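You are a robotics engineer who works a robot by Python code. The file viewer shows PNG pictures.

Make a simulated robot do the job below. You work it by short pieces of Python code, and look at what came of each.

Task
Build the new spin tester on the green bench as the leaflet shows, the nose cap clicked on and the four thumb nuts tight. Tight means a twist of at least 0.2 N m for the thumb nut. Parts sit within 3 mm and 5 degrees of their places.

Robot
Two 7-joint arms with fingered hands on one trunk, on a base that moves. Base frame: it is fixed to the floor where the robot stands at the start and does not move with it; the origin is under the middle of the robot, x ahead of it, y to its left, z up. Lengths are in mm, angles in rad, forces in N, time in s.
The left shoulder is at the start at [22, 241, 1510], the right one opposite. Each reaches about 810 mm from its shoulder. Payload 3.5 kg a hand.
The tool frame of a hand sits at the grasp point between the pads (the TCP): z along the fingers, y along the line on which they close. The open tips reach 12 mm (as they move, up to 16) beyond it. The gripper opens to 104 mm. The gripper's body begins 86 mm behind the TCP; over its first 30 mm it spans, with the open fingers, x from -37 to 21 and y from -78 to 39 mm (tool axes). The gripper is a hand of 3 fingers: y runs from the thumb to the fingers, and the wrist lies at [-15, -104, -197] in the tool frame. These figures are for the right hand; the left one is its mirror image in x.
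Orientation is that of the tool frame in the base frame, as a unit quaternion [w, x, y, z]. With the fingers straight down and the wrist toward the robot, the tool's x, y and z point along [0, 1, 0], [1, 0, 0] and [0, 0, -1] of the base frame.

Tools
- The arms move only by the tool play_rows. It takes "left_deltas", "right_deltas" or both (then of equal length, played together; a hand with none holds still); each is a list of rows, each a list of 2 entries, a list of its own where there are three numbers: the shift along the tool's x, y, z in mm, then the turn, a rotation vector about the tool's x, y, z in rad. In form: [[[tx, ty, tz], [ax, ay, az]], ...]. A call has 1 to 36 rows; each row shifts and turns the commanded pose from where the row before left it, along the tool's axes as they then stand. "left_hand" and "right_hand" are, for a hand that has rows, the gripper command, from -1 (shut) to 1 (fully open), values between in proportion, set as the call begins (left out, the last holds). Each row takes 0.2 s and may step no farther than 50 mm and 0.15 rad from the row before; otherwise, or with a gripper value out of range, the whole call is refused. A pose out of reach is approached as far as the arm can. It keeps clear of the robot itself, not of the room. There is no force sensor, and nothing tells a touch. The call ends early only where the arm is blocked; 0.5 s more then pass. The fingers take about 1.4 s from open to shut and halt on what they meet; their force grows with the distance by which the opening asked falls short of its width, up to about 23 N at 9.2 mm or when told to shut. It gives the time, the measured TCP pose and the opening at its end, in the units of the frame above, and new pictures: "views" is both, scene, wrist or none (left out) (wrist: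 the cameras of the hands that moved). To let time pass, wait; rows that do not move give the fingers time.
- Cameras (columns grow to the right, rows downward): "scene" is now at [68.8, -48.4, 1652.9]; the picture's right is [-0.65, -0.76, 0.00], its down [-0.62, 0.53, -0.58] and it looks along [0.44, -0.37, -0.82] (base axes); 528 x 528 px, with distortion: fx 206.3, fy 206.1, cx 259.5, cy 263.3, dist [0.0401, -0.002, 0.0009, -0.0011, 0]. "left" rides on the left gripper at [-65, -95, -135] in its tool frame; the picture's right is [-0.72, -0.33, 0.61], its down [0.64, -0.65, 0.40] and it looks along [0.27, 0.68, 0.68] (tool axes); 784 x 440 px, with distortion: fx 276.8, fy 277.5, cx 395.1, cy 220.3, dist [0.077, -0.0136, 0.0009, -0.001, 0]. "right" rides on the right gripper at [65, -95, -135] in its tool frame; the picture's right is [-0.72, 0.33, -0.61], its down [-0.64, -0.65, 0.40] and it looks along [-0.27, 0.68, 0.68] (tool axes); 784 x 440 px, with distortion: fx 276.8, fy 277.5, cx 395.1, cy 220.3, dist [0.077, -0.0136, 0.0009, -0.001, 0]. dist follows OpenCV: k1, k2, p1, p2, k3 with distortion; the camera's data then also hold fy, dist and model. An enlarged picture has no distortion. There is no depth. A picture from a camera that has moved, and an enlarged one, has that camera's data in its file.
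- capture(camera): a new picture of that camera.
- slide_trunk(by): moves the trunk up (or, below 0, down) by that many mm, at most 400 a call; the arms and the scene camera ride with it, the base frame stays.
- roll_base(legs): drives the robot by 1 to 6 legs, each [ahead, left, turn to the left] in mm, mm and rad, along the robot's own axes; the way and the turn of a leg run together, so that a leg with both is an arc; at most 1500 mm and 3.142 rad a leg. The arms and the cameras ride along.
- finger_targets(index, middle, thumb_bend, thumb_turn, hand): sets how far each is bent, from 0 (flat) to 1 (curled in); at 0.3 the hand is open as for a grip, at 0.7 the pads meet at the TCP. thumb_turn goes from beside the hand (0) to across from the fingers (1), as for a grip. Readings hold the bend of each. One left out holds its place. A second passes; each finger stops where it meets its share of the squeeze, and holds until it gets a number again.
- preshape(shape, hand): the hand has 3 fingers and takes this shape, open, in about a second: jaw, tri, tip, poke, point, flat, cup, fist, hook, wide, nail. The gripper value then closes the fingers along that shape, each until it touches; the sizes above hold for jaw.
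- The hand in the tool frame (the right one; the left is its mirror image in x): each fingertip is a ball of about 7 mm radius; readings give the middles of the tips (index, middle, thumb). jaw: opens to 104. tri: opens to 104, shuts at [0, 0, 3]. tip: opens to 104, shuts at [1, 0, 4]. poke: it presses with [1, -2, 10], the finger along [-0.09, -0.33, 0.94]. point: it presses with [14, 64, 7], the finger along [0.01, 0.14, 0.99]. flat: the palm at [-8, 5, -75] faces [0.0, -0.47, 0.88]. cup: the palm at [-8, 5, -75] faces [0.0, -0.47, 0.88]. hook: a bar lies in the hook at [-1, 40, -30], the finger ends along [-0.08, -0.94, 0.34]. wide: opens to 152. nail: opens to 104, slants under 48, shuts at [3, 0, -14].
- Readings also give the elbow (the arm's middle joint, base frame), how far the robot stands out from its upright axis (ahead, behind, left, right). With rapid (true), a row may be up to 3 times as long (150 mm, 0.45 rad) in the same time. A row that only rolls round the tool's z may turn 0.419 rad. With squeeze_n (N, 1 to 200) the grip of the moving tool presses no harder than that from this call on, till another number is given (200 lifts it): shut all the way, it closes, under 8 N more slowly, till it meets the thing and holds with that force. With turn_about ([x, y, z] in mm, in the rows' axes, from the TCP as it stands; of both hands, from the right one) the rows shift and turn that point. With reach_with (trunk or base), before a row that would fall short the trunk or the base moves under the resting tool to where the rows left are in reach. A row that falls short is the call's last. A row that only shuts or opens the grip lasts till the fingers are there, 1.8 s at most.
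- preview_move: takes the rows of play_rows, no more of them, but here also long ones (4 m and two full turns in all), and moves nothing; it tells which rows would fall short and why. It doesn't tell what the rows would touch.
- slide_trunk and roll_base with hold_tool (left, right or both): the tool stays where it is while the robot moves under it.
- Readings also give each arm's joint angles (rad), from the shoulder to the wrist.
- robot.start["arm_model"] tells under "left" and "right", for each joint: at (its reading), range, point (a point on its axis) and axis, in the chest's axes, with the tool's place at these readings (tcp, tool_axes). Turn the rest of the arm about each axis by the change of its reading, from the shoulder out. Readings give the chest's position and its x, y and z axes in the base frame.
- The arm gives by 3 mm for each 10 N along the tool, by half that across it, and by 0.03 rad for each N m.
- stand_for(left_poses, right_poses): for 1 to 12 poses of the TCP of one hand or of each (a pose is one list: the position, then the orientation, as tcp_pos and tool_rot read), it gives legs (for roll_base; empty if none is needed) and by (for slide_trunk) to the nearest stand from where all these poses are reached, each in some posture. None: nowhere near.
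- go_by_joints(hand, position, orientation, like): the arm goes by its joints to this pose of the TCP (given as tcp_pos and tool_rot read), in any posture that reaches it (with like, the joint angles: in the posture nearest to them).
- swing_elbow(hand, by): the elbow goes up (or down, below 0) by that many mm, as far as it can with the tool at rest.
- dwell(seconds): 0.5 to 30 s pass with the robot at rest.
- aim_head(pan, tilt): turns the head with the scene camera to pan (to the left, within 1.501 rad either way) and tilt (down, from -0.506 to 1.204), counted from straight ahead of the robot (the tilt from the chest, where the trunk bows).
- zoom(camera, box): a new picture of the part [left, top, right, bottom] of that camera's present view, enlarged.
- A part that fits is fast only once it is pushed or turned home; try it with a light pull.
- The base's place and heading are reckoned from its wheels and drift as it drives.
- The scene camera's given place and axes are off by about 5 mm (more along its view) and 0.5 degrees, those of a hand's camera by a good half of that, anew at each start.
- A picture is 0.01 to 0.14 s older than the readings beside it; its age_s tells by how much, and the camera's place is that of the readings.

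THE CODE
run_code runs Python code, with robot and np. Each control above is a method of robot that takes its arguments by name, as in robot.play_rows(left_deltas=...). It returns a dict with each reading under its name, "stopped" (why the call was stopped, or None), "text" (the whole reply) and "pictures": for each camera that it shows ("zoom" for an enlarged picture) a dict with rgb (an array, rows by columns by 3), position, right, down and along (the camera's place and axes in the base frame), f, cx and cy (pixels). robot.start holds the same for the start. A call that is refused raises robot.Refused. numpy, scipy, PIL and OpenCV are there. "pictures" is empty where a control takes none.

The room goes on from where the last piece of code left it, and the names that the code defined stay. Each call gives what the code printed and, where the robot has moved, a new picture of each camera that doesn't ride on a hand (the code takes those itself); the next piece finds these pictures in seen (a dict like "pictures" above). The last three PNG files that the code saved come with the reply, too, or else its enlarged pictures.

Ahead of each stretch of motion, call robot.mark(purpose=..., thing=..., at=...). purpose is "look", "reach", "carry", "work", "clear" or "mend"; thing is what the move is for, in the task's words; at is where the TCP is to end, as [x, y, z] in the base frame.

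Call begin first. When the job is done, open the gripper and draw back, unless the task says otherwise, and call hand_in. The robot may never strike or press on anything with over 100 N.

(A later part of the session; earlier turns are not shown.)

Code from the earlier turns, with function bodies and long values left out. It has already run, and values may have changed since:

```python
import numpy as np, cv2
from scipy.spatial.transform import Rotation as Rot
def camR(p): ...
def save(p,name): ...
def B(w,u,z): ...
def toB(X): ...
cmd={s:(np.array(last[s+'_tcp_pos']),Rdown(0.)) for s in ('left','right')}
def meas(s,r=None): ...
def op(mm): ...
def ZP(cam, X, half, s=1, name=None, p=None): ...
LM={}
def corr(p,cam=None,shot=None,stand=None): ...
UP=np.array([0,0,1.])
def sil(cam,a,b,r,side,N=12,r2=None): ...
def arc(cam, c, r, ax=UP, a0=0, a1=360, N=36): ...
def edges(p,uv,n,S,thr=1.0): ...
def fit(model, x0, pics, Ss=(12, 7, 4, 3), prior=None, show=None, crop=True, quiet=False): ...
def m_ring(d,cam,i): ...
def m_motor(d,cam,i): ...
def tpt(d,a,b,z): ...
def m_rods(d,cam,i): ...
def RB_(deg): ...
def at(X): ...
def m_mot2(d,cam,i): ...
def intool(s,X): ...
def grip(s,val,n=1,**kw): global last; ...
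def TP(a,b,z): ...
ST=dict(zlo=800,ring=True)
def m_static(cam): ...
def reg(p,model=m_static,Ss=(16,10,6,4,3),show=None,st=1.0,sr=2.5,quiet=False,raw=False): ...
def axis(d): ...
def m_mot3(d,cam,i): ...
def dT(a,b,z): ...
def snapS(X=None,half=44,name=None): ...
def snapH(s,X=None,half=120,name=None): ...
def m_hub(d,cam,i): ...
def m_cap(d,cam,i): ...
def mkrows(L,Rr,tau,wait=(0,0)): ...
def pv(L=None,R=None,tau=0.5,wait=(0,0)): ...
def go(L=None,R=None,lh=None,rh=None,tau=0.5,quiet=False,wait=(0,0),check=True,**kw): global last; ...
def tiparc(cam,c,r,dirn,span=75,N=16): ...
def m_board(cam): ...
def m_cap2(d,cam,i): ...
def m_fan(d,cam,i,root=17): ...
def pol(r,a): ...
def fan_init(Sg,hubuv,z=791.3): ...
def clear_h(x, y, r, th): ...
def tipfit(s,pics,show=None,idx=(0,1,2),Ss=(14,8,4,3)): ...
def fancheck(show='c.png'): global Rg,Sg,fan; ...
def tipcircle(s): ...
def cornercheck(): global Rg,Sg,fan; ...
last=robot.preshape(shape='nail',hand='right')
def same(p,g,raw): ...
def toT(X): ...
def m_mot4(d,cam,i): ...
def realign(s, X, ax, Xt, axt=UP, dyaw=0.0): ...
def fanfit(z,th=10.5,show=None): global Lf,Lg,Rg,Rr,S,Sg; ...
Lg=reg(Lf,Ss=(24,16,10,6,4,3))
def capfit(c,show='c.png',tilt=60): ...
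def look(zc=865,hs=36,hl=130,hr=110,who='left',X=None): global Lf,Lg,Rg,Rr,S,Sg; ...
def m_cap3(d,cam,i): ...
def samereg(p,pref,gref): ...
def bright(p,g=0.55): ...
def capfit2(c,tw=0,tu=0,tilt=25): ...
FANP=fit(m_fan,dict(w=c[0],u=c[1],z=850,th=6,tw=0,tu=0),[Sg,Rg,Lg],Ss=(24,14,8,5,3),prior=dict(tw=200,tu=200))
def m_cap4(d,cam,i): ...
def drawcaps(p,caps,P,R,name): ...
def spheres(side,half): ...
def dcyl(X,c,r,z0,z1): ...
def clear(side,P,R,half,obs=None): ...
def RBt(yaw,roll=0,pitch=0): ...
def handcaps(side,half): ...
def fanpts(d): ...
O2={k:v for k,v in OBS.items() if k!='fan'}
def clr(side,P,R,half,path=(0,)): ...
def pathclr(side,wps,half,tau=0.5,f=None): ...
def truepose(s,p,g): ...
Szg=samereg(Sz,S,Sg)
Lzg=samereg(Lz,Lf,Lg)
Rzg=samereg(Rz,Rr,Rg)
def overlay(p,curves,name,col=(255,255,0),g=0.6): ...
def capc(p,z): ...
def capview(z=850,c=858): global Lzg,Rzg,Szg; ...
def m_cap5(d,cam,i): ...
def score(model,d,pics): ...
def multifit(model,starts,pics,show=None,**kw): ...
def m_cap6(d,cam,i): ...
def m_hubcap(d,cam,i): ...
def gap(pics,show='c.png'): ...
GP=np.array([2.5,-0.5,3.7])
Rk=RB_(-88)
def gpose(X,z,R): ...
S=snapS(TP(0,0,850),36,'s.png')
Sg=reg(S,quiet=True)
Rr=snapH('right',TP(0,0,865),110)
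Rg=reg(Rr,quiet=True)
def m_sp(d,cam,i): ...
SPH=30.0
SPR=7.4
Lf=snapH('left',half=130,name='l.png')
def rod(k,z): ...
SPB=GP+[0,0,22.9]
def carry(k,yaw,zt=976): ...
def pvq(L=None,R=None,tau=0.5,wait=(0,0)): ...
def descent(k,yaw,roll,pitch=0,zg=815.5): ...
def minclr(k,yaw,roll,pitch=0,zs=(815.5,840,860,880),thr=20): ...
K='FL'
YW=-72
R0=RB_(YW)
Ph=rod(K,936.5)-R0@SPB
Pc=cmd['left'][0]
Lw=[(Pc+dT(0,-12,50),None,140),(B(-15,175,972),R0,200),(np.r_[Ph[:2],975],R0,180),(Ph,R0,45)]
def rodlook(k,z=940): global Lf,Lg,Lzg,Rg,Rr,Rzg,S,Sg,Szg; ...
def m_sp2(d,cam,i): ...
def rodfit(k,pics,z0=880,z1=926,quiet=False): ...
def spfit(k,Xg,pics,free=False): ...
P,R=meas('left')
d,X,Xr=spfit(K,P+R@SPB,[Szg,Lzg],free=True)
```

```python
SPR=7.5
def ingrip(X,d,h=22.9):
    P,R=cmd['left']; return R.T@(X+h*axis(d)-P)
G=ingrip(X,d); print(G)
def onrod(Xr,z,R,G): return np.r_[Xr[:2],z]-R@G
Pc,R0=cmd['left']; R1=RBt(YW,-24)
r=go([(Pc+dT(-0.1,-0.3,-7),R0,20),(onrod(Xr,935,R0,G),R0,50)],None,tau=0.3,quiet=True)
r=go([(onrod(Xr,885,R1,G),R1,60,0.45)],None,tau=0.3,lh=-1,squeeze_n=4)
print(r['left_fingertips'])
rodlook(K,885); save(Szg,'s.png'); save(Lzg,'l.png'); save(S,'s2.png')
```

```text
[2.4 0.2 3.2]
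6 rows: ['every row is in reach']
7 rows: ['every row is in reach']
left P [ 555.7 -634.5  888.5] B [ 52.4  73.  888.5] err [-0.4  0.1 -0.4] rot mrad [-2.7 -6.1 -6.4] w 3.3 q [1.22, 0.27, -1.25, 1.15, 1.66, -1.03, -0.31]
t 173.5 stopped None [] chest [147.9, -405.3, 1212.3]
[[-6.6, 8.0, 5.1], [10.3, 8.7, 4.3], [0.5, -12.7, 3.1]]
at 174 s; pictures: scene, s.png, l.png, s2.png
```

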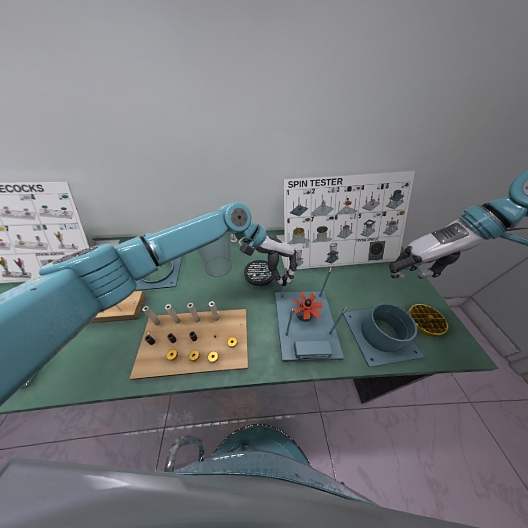

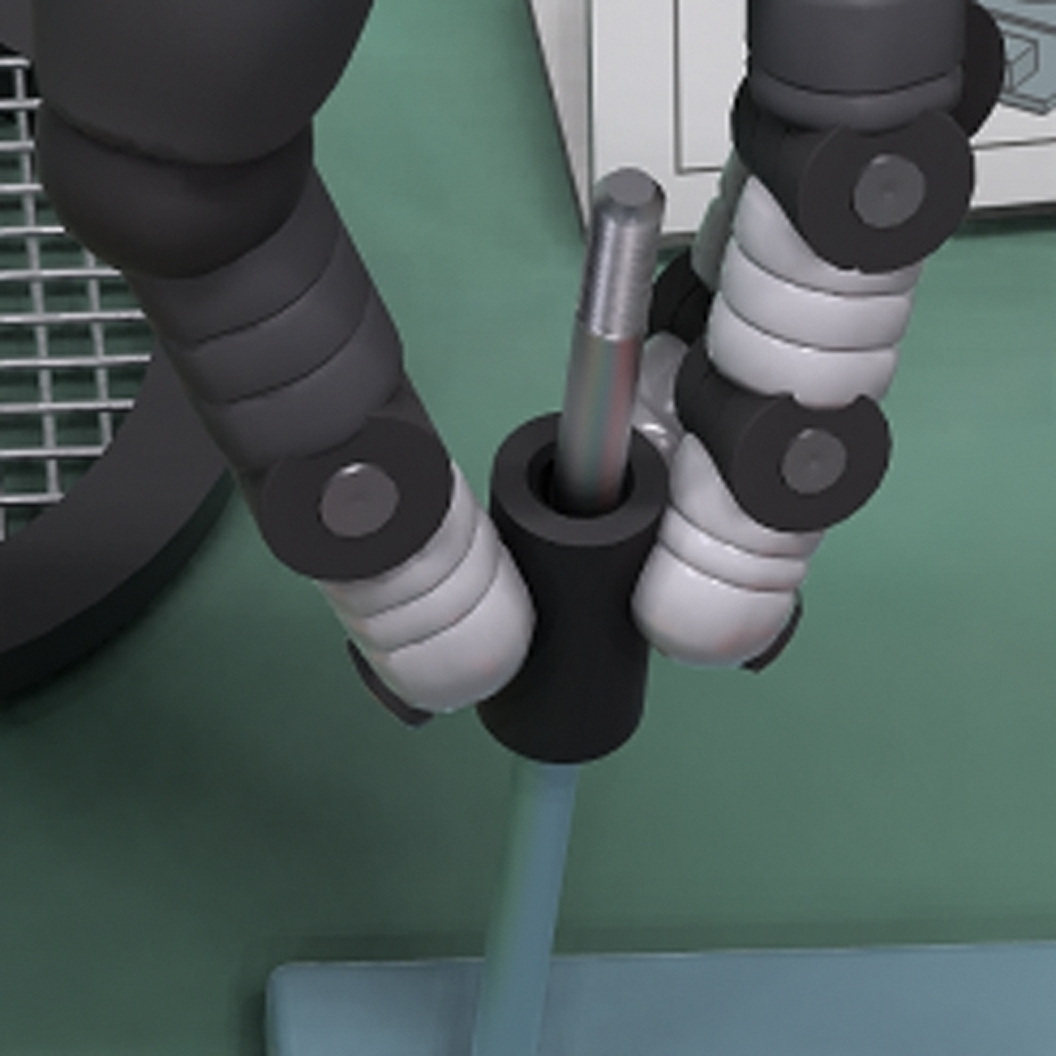

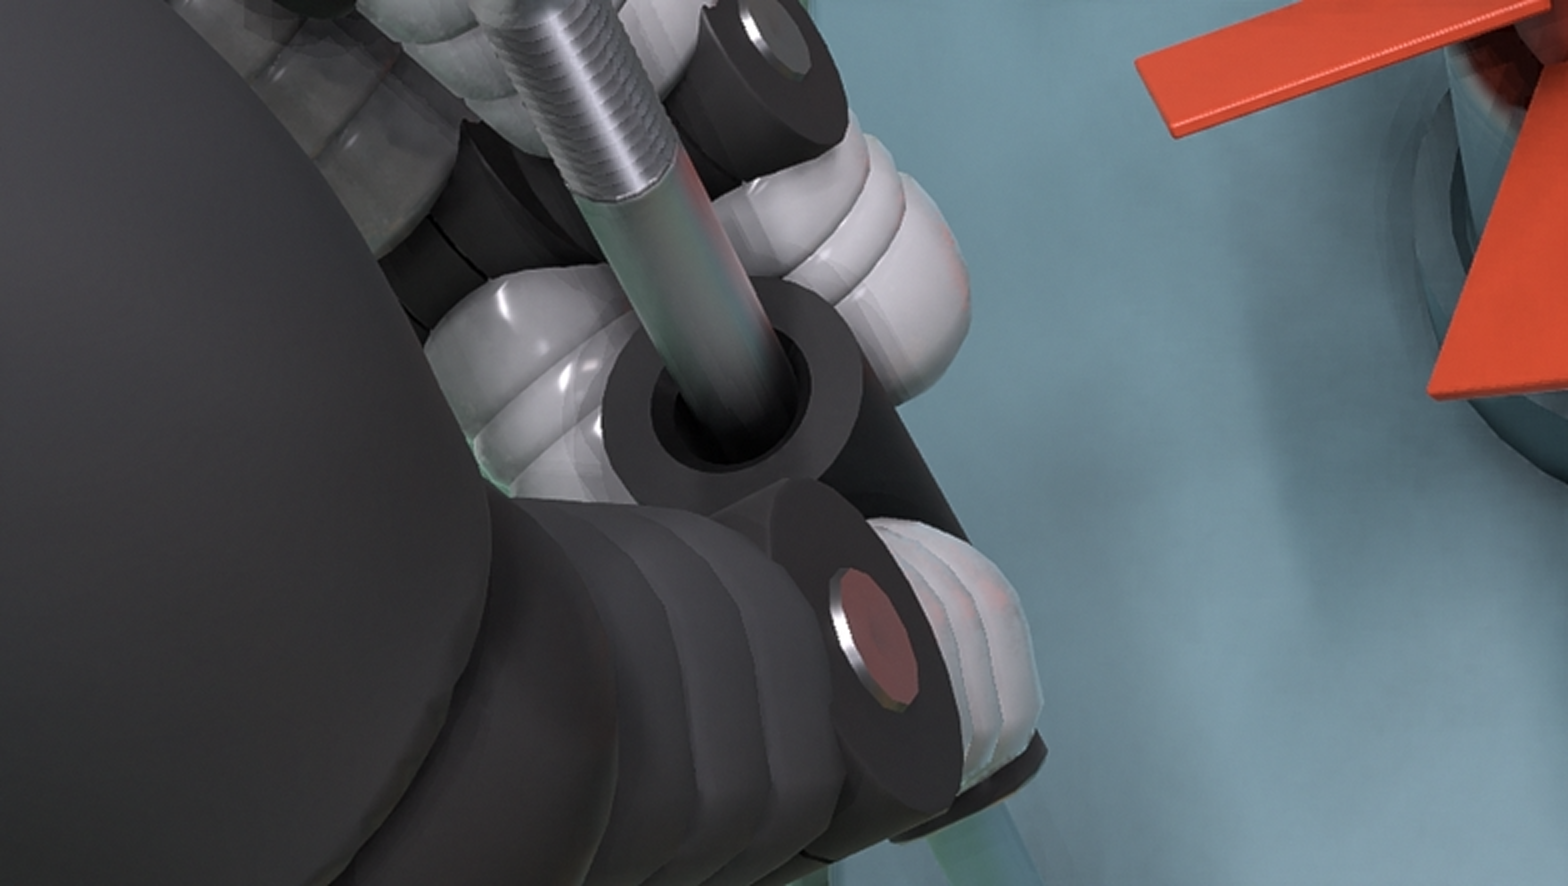

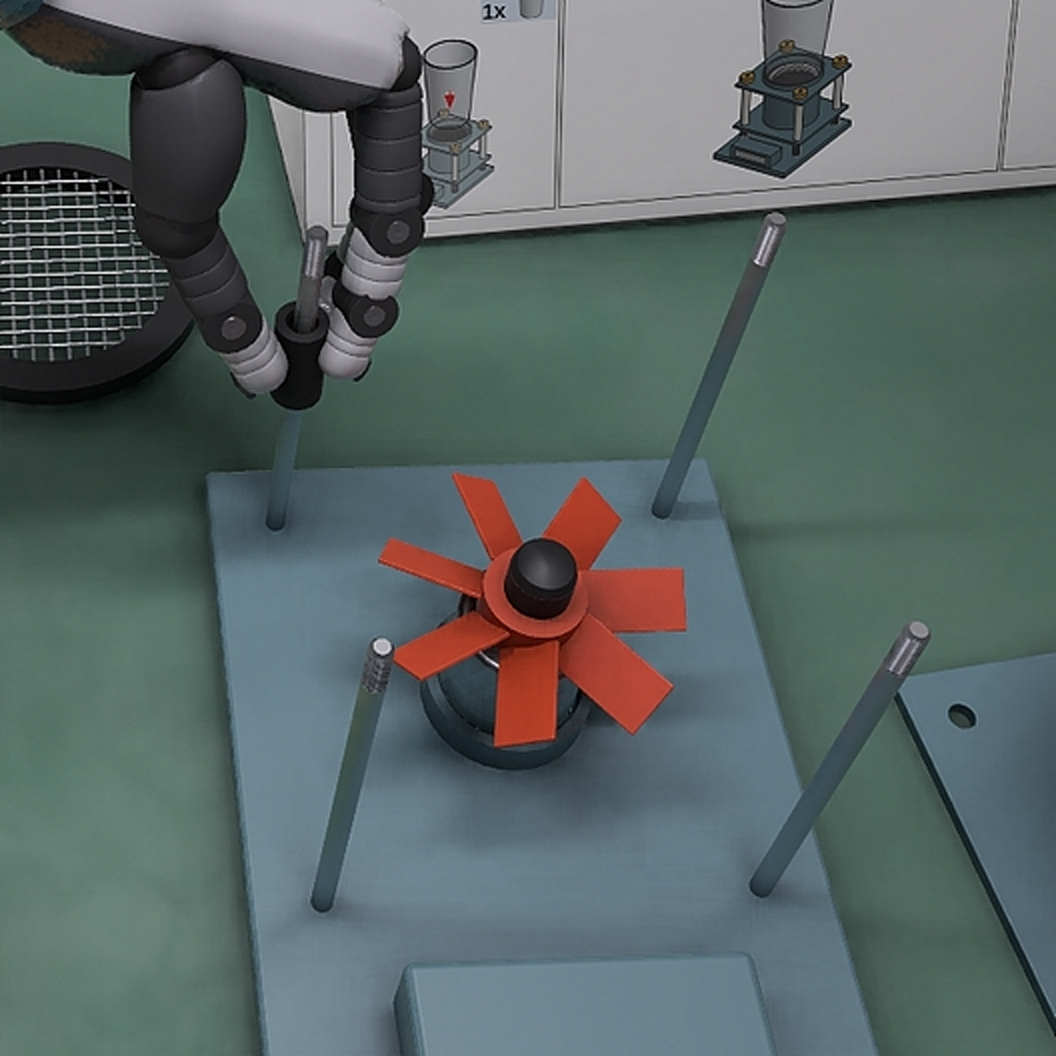

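```python
c=toB(rod(K,865))
def m_sp3(d,cam,i):
    P=lambda h:B(d['w'],d['u'],d['z']+h)
    return [arc(cam,P(0),SPR,UP,-80,80,20),arc(cam,P(SPH),SPR,UP,-130,130,30),arc(cam,P(SPH),4.6,UP,-100,100,16)]
d=multifit(m_sp3,[dict(w=c[0],u=c[1],z=z_) for z_ in (862,865,868,871)],[Szg],Ss=(24,14,8,5,3),prior=dict(w=.3,u=.3))
hg=885-d['z']; print('grip height on spacer',hg)
Lw=[(onrod(Xr,792.6+hg+14,R1,G),R1,80),(onrod(Xr,792.6+hg+0.8,R1,G),R1,35)]
pathclr('left',Lw,11)
r=go(Lw,None,tau=0.3)
save(snapS(rod(K,850),30),'s.png'); save(snapH('left',half=160),'l.png')
```

```text
0.523 {'w': 53.1, 'u': 74.1, 'z': 864.1}
0.523 {'w': 53.1, 'u': 74.1, 'z': 864.1}
0.253 {'w': 52.9, 'u': 73.3, 'z': 868.8}
grip height on spacer 20.854093519112553
8 {'FL': (-1.4, 't3', 0), 'FR': (85.8, 'i1', 0), 'NL': (103.4, 't3', 0), 'NR': (147.2, 'i3', 0), 'mot': (46.6, 'i3', 3), 'shaft': (56.6, 'i3', 2), 'w1': (252.9, 'w', 7), 'w2': (208.9, 'w', 7), 'w3': (170.9, 'w', 7), 'w4': (128.7, 'cam', 7), 'b1': (300.8, 'cam', 7), 'b2': (256.3, 'cam', 7), 'b3': (216.0, 'cam', 7), 'tube': (25.9, 'w', 7), 'duct': (211.3, 'i1', 4), 'fan': (25.3, 'i2', 4)}
7 rows: ['every row is in reach']
left P [ 555.9 -634.6  818.6] B [ 52.6  73.  818.6] err [-0.2 -0.   0.4] rot mrad [-0.9 -1.7 -6.8] w 3.3 q [1.12, 0.18, -1.23, 0.93, 1.67, -0.99, -0.51]
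t 175.4 stopped None [] chest [147.8, -405.3, 1212.3]
at 175 s; pictures: scene, s.png, l.png
```

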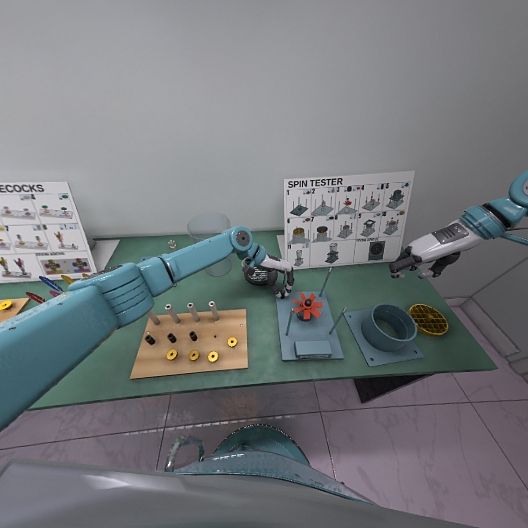

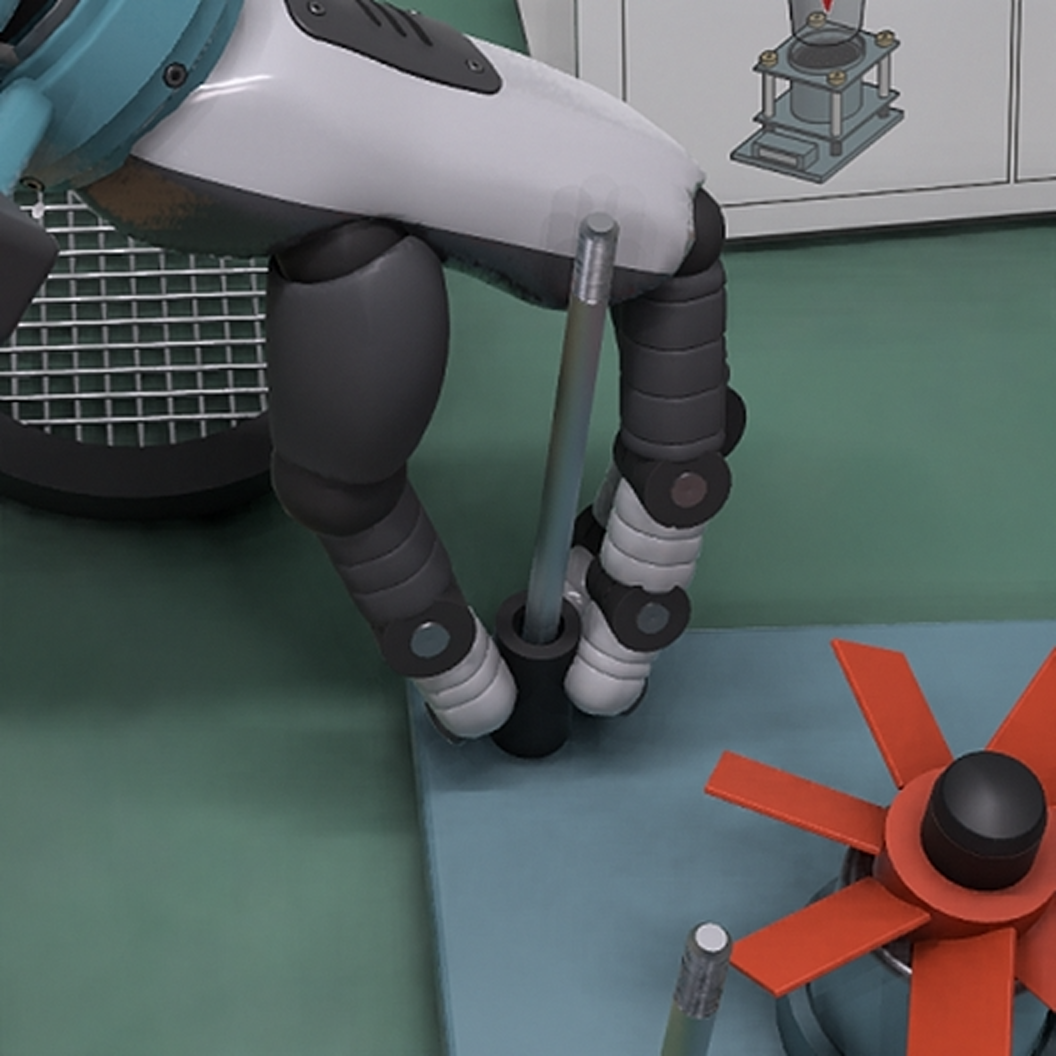

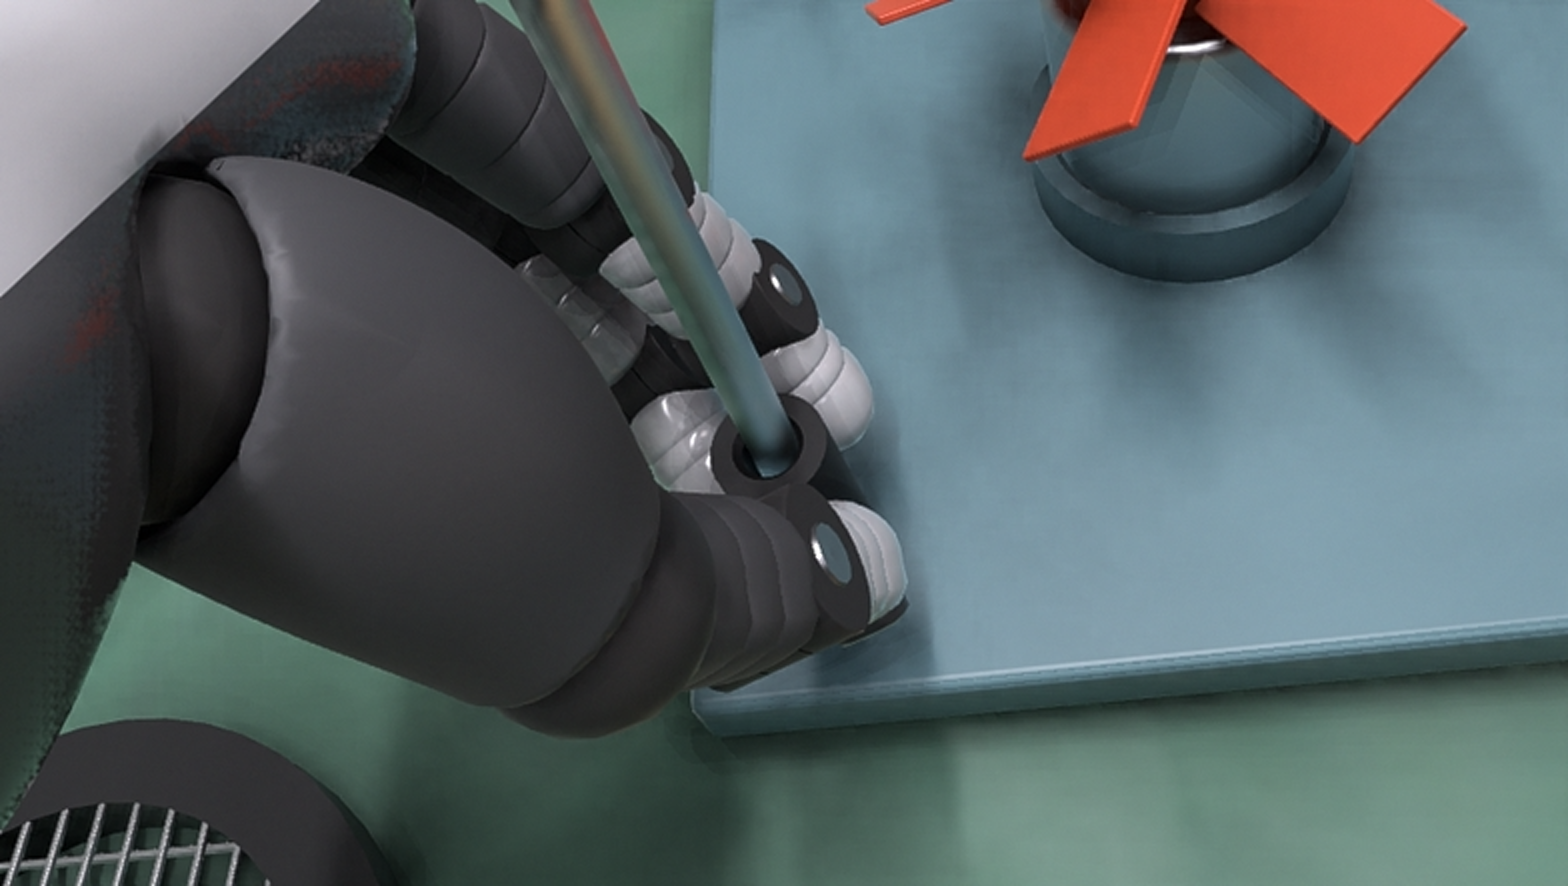

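```python
def leave_to(Pg,Rk,name,zup=960,hov=26,half=18):
    Pc,Rc=cmd['left']; g=Pc+Rc@G; yaw0=YW
    Lw=[(onrod(g,885,Rc,G),Rc,130),(onrod(g,zup,RB_(yaw0),G),RB_(yaw0),130,0.7)]
    if toB(g)[1]<0: Lw+=[(B(-10,90,zup+5),Rk,240)]
    Lw+=[(B(-40,190,zup-5),Rk,240),(Pg+dT(0,-15,92),Rk,220),(Pg+[0,0,55],Rk,140),(Pg+[0,0,hov],Rk,90)]
    robot.mark(purpose='clear',thing=name,at=at(Lw[1][0]))
    grip('left',op(22),1)
    pathclr('left',Lw,half)
    robot.mark(purpose='reach',thing=name,at=at(Pg))
    return go(Lw,None,tau=0.5)
def pickshort(b):
    Lf=snapH('left',half=130); c=toB(LM[b])
    d=fit(m_sp,dict(w=c[0],u=c[1],z=784.6),[corr(Lf)],Ss=(20,12,7,4,3),prior=dict(z=.01),show='p.png')
    sc_=score(m_sp,d,[corr(Lf)]); dv=np.array([d['w'],d['u']])-c[:2]; print('shift',dv,'score',sc_)
    assert sc_>0.5 and np.abs(dv).max()<3
    e=(meas('left')[0]-cmd['left'][0]); e[2]=0
    Pg=gpose(B(*(c[:2]+0.5*dv),0),807.5,Rk)-e*0.7
    go([(Pg,Rk,50)],None,tau=0.3,quiet=True)
    grip('left',-1,5,squeeze_n=6); O2.pop(b,None)
    assert last['left_width']>1.5
    return Pg
def carry_to(k,yaw,Pg):
    robot.mark(purpose='carry',thing='short spacer',at=at(rod(k,819)))
    R0=RB_(yaw); Ph=rod(k,936.5)-R0@SPB
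    Lw=[(Pg+[0,0,30],None,70),(Pg+dT(0,-12,92),None,150),(B(-35,190,974),R0,220),(np.r_[Ph[:2],976],R0,220),(Ph,R0,45)]
    go(Lw,None,tau=0.5); print(last['left_fingertips'])
    rodlook(k); P,R=meas('left'); return spfit(k,P+R@SPB,[Szg,Lzg])
Pg=gpose(LM['b3'],807.5,Rk)
r=leave_to(Pg,Rk,'short spacer')
Pg=pickshort('b3')
K='FR'; YW=-62
d,X,Xr=carry_to(K,YW,Pg); save(S,'s2.png')
```

```text
left width 20.3 tips [[-5.5, 17.7, 4.4], [10.7, 17.9, 3.5], [0.6, -19.9, 3.7]] bend [0.62, 0.61, 0.63, 1.0] t 177.0 None
18 {'FL': (5.4, 'm3', 6), 'FR': (81.0, 'i1', 4), 'NL': (68.1, 'i3', 8), 'NR': (142.8, 'i2', 6), 'mot': (44.6, 'i3', 0), 'shaft': (54.6, 'i3', 2), 'w1': (82.1, 't2', 17), 'w2': (47.6, 't2', 17), 'w3': (33.6, 'm2', 16), 'w4': (31.5, 'm1', 17), 'b1': (76.6, 't2', 17), 'b2': (27.9, 't3', 17), 'b3': (12.5, 't3', 17), 'tube': (26.3, 'w', 0), 'duct': (207.2, 'i2', 0), 'fan': (22.5, 'i3', 2)}
18 rows: ['every row is in reach']
left P [ 524.2 -355.6  837.2] B [-55.6 332.1 837.2] err [2.2 1.5 0. ] rot mrad [ 1.5 -4.2 -3. ] w 20.9 q [1.02, 1.2, -1.44, 2.07, 1.5, -0.71, -0.66]
t 180.9 stopped None [] chest [147.9, -406.5, 1213.8]
{'w': (-53.7, 0.03), 'u': (329.84, 0.03), 'z': (784.6, 0.01)} inl 48 / 56
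shift [ 1.2 -0.7] score 0.8412713368223417
5 rows: ['every row is in reach']
left width 7.7 tips [[-5.2, 9.3, 4.0], [11.4, 6.8, 3.6], [1.1, -14.3, 3.4]] bend [0.69, 0.7, 0.65, 1.0] t 184.0 None
18 rows: ['every row is in reach']
left P [ 513.9 -748.4  962.2] B [ 44.  -48.  962.2] err [-2.1  0.3 -0.9] rot mrad [ 0.4 -4.  -5.7] w 6.9 q [1.48, -0.03, -1.44, 1.25, 1.08, -1.03, 0.4]
t 188.1 stopped None [] chest [146.9, -407.0, 1213.5]
[[-5.9, 8.0, 3.9], [11.1, 7.2, 3.1], [1.1, -14.3, 3.4]]
0.499 {'w': 44.4, 'u': -43.7, 'z': 940.9, 'tw': -27.9, 'tu': 4.7}
0.495 {'w': 45.4, 'u': -44.3, 'z': 939.2, 'tw': 3.0, 'tu': -16.4}
0.493 {'w': 45.4, 'u': -44.3, 'z': 939.2, 'tw': 3.0, 'tu': -16.4}
rod shift -2.19 1.12
bottom - rod [-1.5  1.4] z 940.9 intool [ 2.2 -3.7 21.3]
at 188 s; pictures: scene, p.png, c.png, s2.png
```

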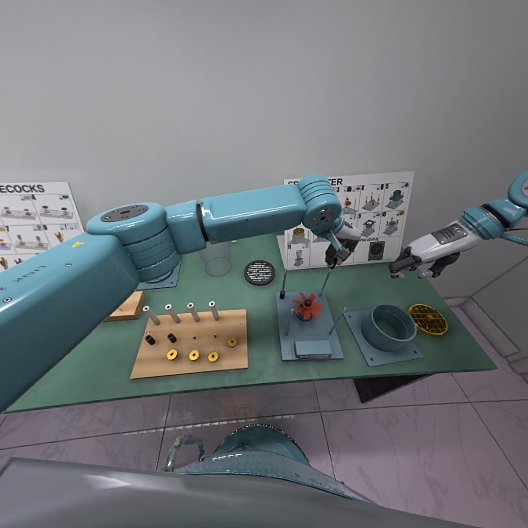

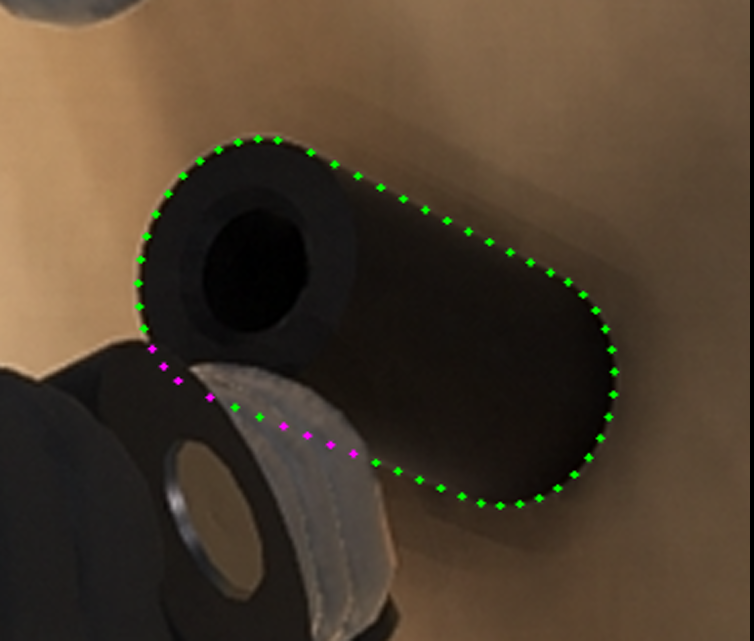

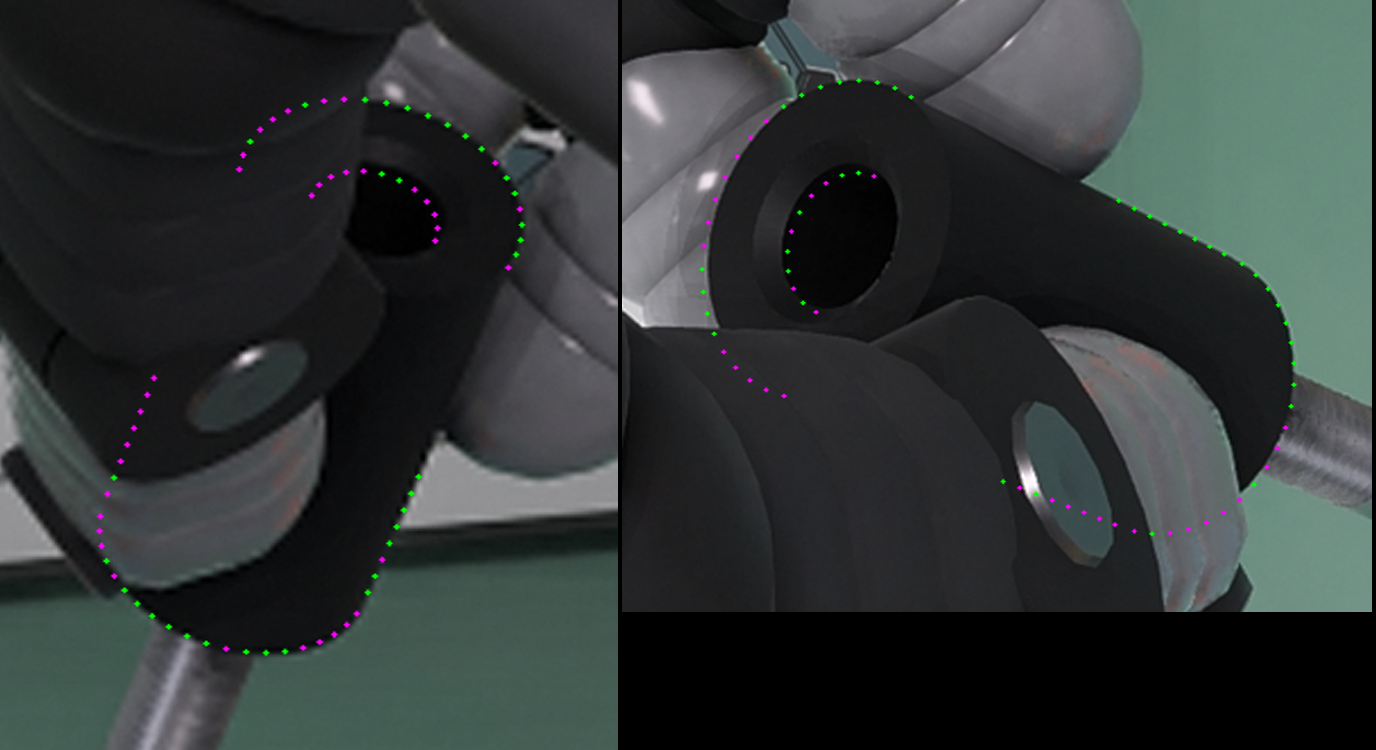

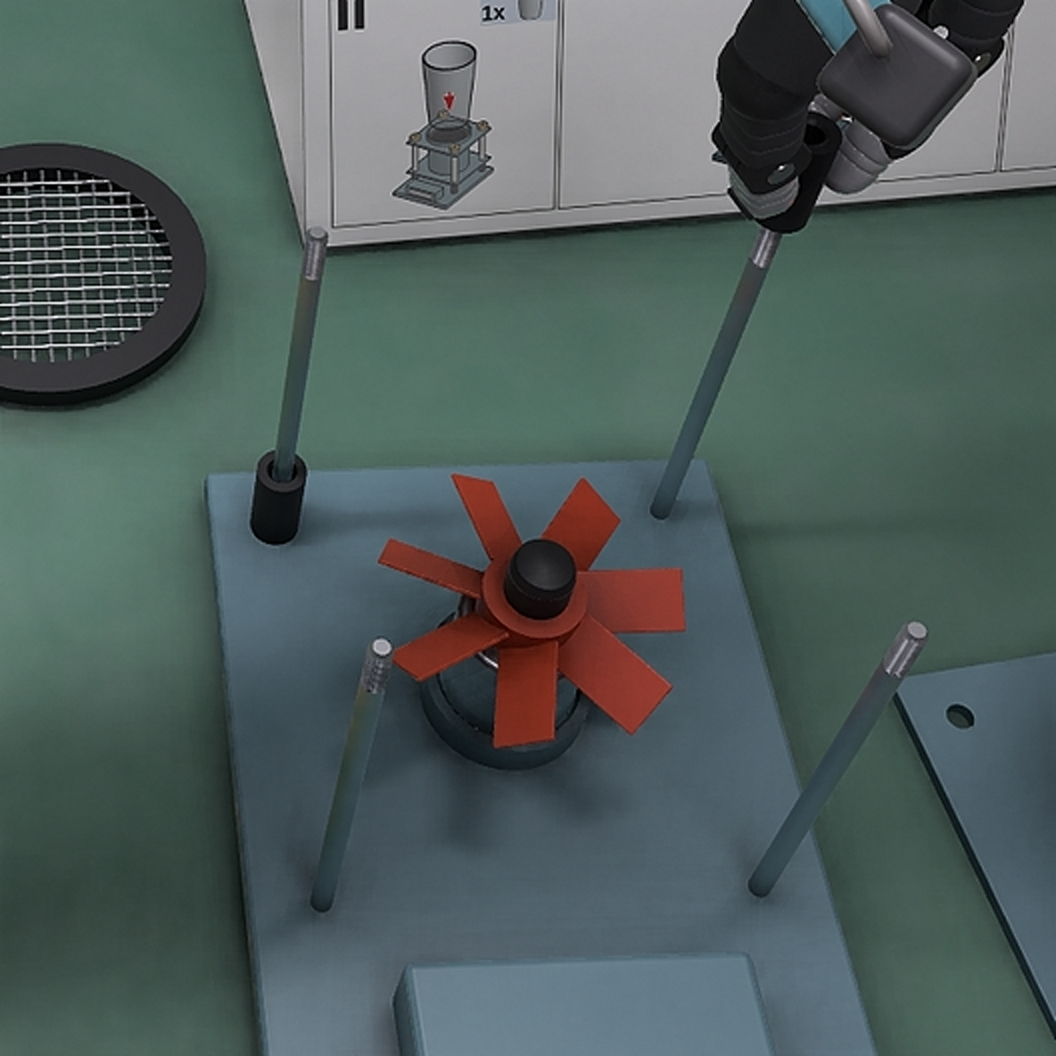

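```python
def m_sp2(d,cam,i):
    ax=axis(d); P=lambda h:B(d['w'],d['u'],d['z'])+ax*h; H=SPH; r_=7.5
    return [sil(cam,P(0.7),P(11),r_,s,8) for s in (-1,1)]+[arc(cam,P(0),r_,ax,-80,80,20),arc(cam,P(H),r_,ax,80,280,24),arc(cam,P(H-1),3.6,ax,90,270,12)]
def spfit1(k,pics,zb,tilt=25):
    c=toB(rod(k,zb)); out=[]
    for p in pics:
        st=[dict(w=c[0]+a,u=c[1]+b,z=zb,tw=0,tu=0) for a,b in ((0,0),(1.5,0),(-1.5,0),(0,1.5),(0,-1.5))]
        res=[(lambda d:(score(m_sp2,d,[p]),d))(fit(m_sp2,x0,[p],Ss=(24,14,8,5,3),prior=dict(z=.01,tw=tilt,tu=tilt),quiet=True)) for x0 in st]
        s_,d=max(res,key=lambda x:x[0]); print(p['cam'],round(s_,2),'offset',round(d['w']-c[0],1),round(d['u']-c[1],1),'tilt',round(d['tw']),round(d['tu'])); out.append(d)
    return out
print(Lg['position']-corr(Lf)['position'],Rot.from_matrix(camR(Lg).T@camR(corr(Lf))).as_rotvec()*1000)
P,R=meas('left'); zb=(P[2]+cmd['left'][0][2])/2-26.2
ds=spfit1(K,[Szg,Lzg],zb); print(zb)
def rodc(p,k): return [sil(p['position'],rod(k,860),rod(k,930),2.93,s,24) for s in (-1,1)]
overlay(Szg,rodc(Szg,K)+m_sp2(ds[0],Szg['position'],0),'s.png'); overlay(Lzg,rodc(Lzg,K)+m_sp2(ds[0],Lzg['position'],0),'l.png'); save(Rzg,'r.png')
```

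```text
[-0.1  0.5 -0.6] [-0.4 -0.2  2.4]
scene 0.69 offset -0.5 0.3 tilt 8 -14
left 0.77 offset -1.1 1.0 tilt 11 -17
936.45
at 188 s; pictures: s.png, l.png, r.png
```

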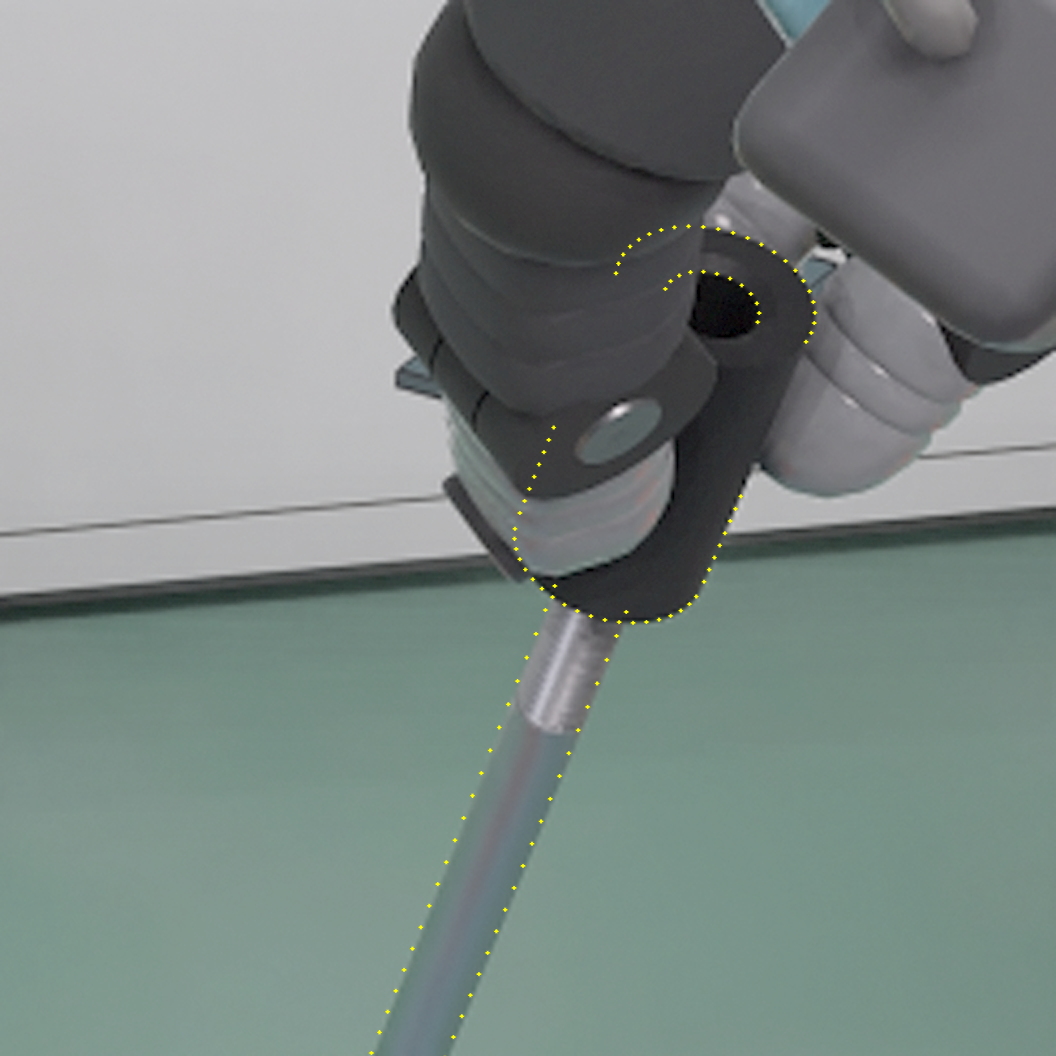

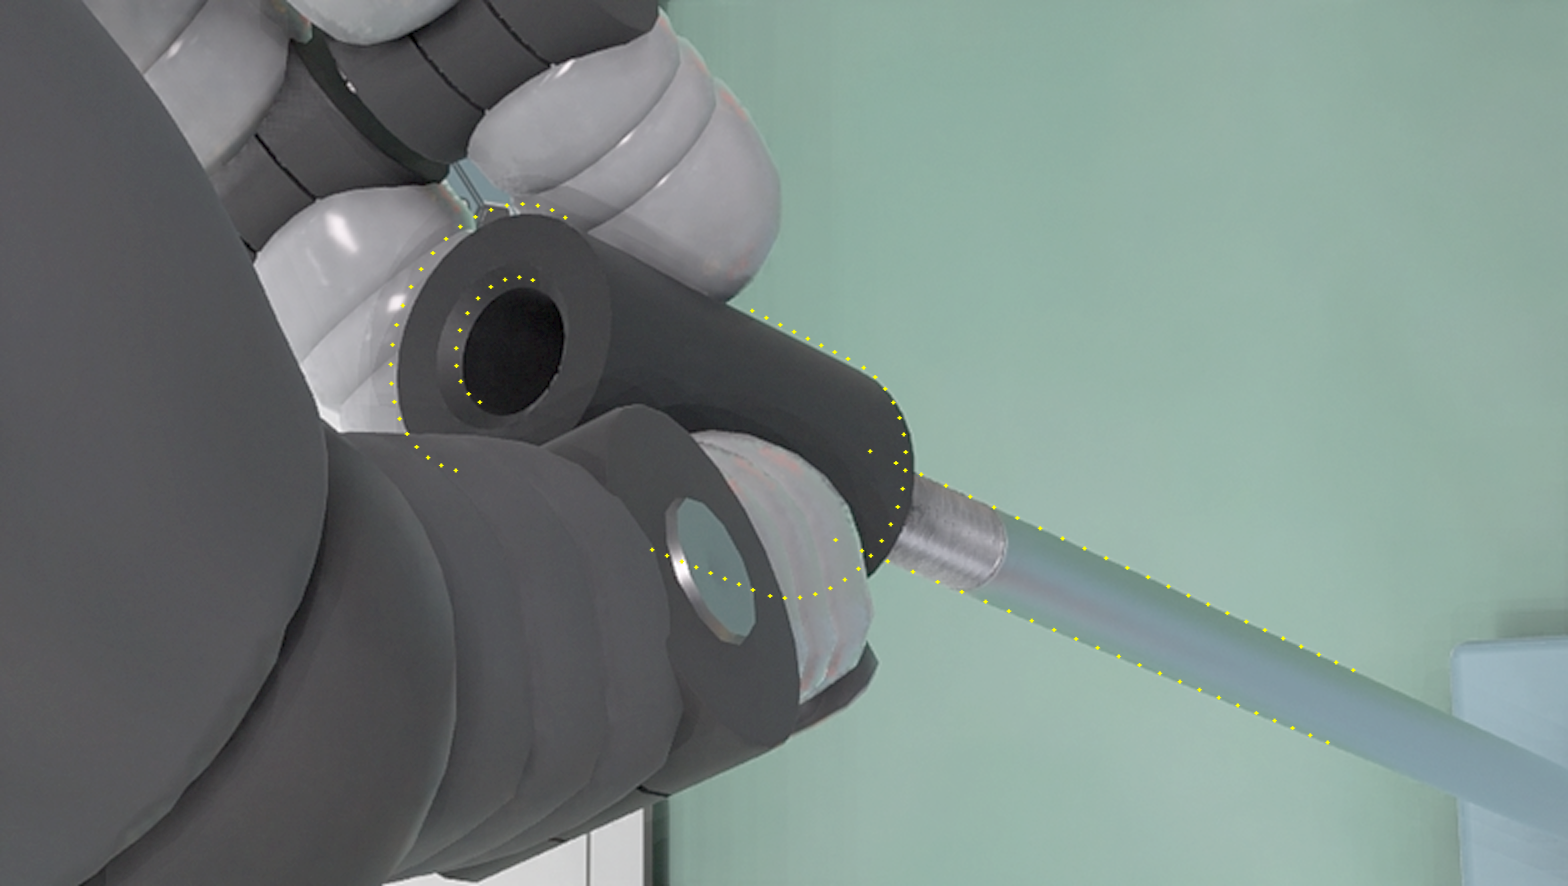

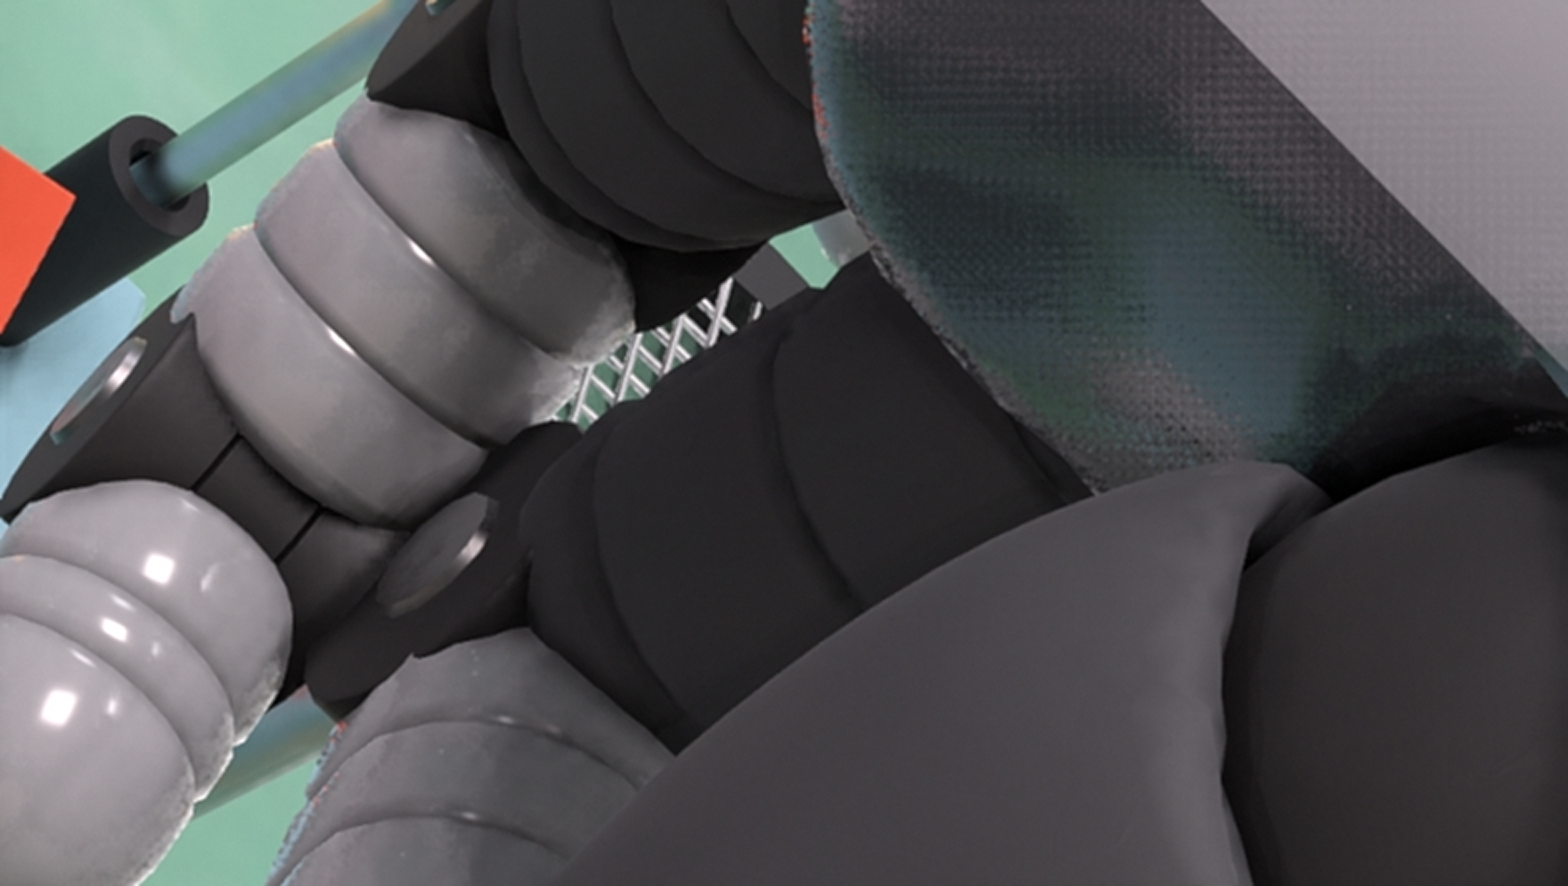

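```python
def insert(k,off,tilt,zb,roll,pitch=0,zstop=None,hg=21.5):
    global G,Xr,R1
    Xr=rod(k,0); X=rod(k,zb)+B(off[0],off[1],0)-B(0,0,0)
    G=ingrip(X,dict(tw=tilt[0],tu=tilt[1])); print('G',G)
    Pc,R0=cmd['left']; R1=RBt(YW,roll,pitch); P1=Pc+Xr*[1,1,0]-X*[1,1,0]
    go([(P1+[0,0,-1.5],R0,12),(P1+[0,0,-8],R0,20),(onrod(Xr,935,R0,G),R0,50)],None,tau=0.3,quiet=True)
    lag=meas('left')[0][2]-cmd['left'][0][2]; print('lag',lag,last['left_fingertips']); assert lag<3
    rodlook(k,920); d=multifit(m_sp3,[dict(w=toB(Xr)[0],u=toB(Xr)[1],z=z_) for z_ in (911,914,917)],[Szg],Ss=(24,14,8,5,3),prior=dict(w=.3,u=.3),show='c.png')
    assert abs(d['z']-912.5)<4
    Lw=[(onrod(Xr,885,R1,G),R1,60,0.45)]
    Lw+=[(onrod(Xr,zstop,R1,G),R1,80)] if zstop else [(onrod(Xr,792.6+hg+14,R1,G),R1,80),(onrod(Xr,792.6+hg+0.5,R1,G),R1,35)]
    go(Lw,None,tau=0.3,lh=-1,squeeze_n=4); print(last['left_fingertips'])
insert(K,(-0.8,0.65),(9,-15),zb,-22,zstop=850)
save(snapS(TP(30,0,900),60),'s.png'); save(snapH('right',TP(30,0,920),220),'r.png')
```

```text
G [ 2.1 -1.   3.8]
6 rows: ['every row is in reach']
lag -1.653502896105806 [[-5.9, 8.0, 3.9], [11.1, 7.2, 3.1], [-0.2, -13.4, 2.6]]
0.312 {'w': 48.0, 'u': -46.1, 'z': 913.5}
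0.311 {'w': 48.1, 'u': -46.1, 'z': 913.5}
0.2 {'w': 47.5, 'u': -47.2, 'z': 918.5}
8 rows: ['every row is in reach']
left P [ 517.8 -748.6  854. ] B [ 47.8 -47.1 854. ] err [-0.2  0.3 -0.3] rot mrad [ 0.9 -3.7 -4.1] w 7.3 q [1.26, -0.1, -1.42, 0.77, 1.61, -0.78, -0.15]
t 191.5 stopped None [] chest [146.9, -407.0, 1213.4]
[[-5.7, 8.9, 4.2], [10.3, 7.4, 3.5], [0.8, -14.4, 2.5]]
at 192 s; pictures: scene, c.png, s.png, r.png
```

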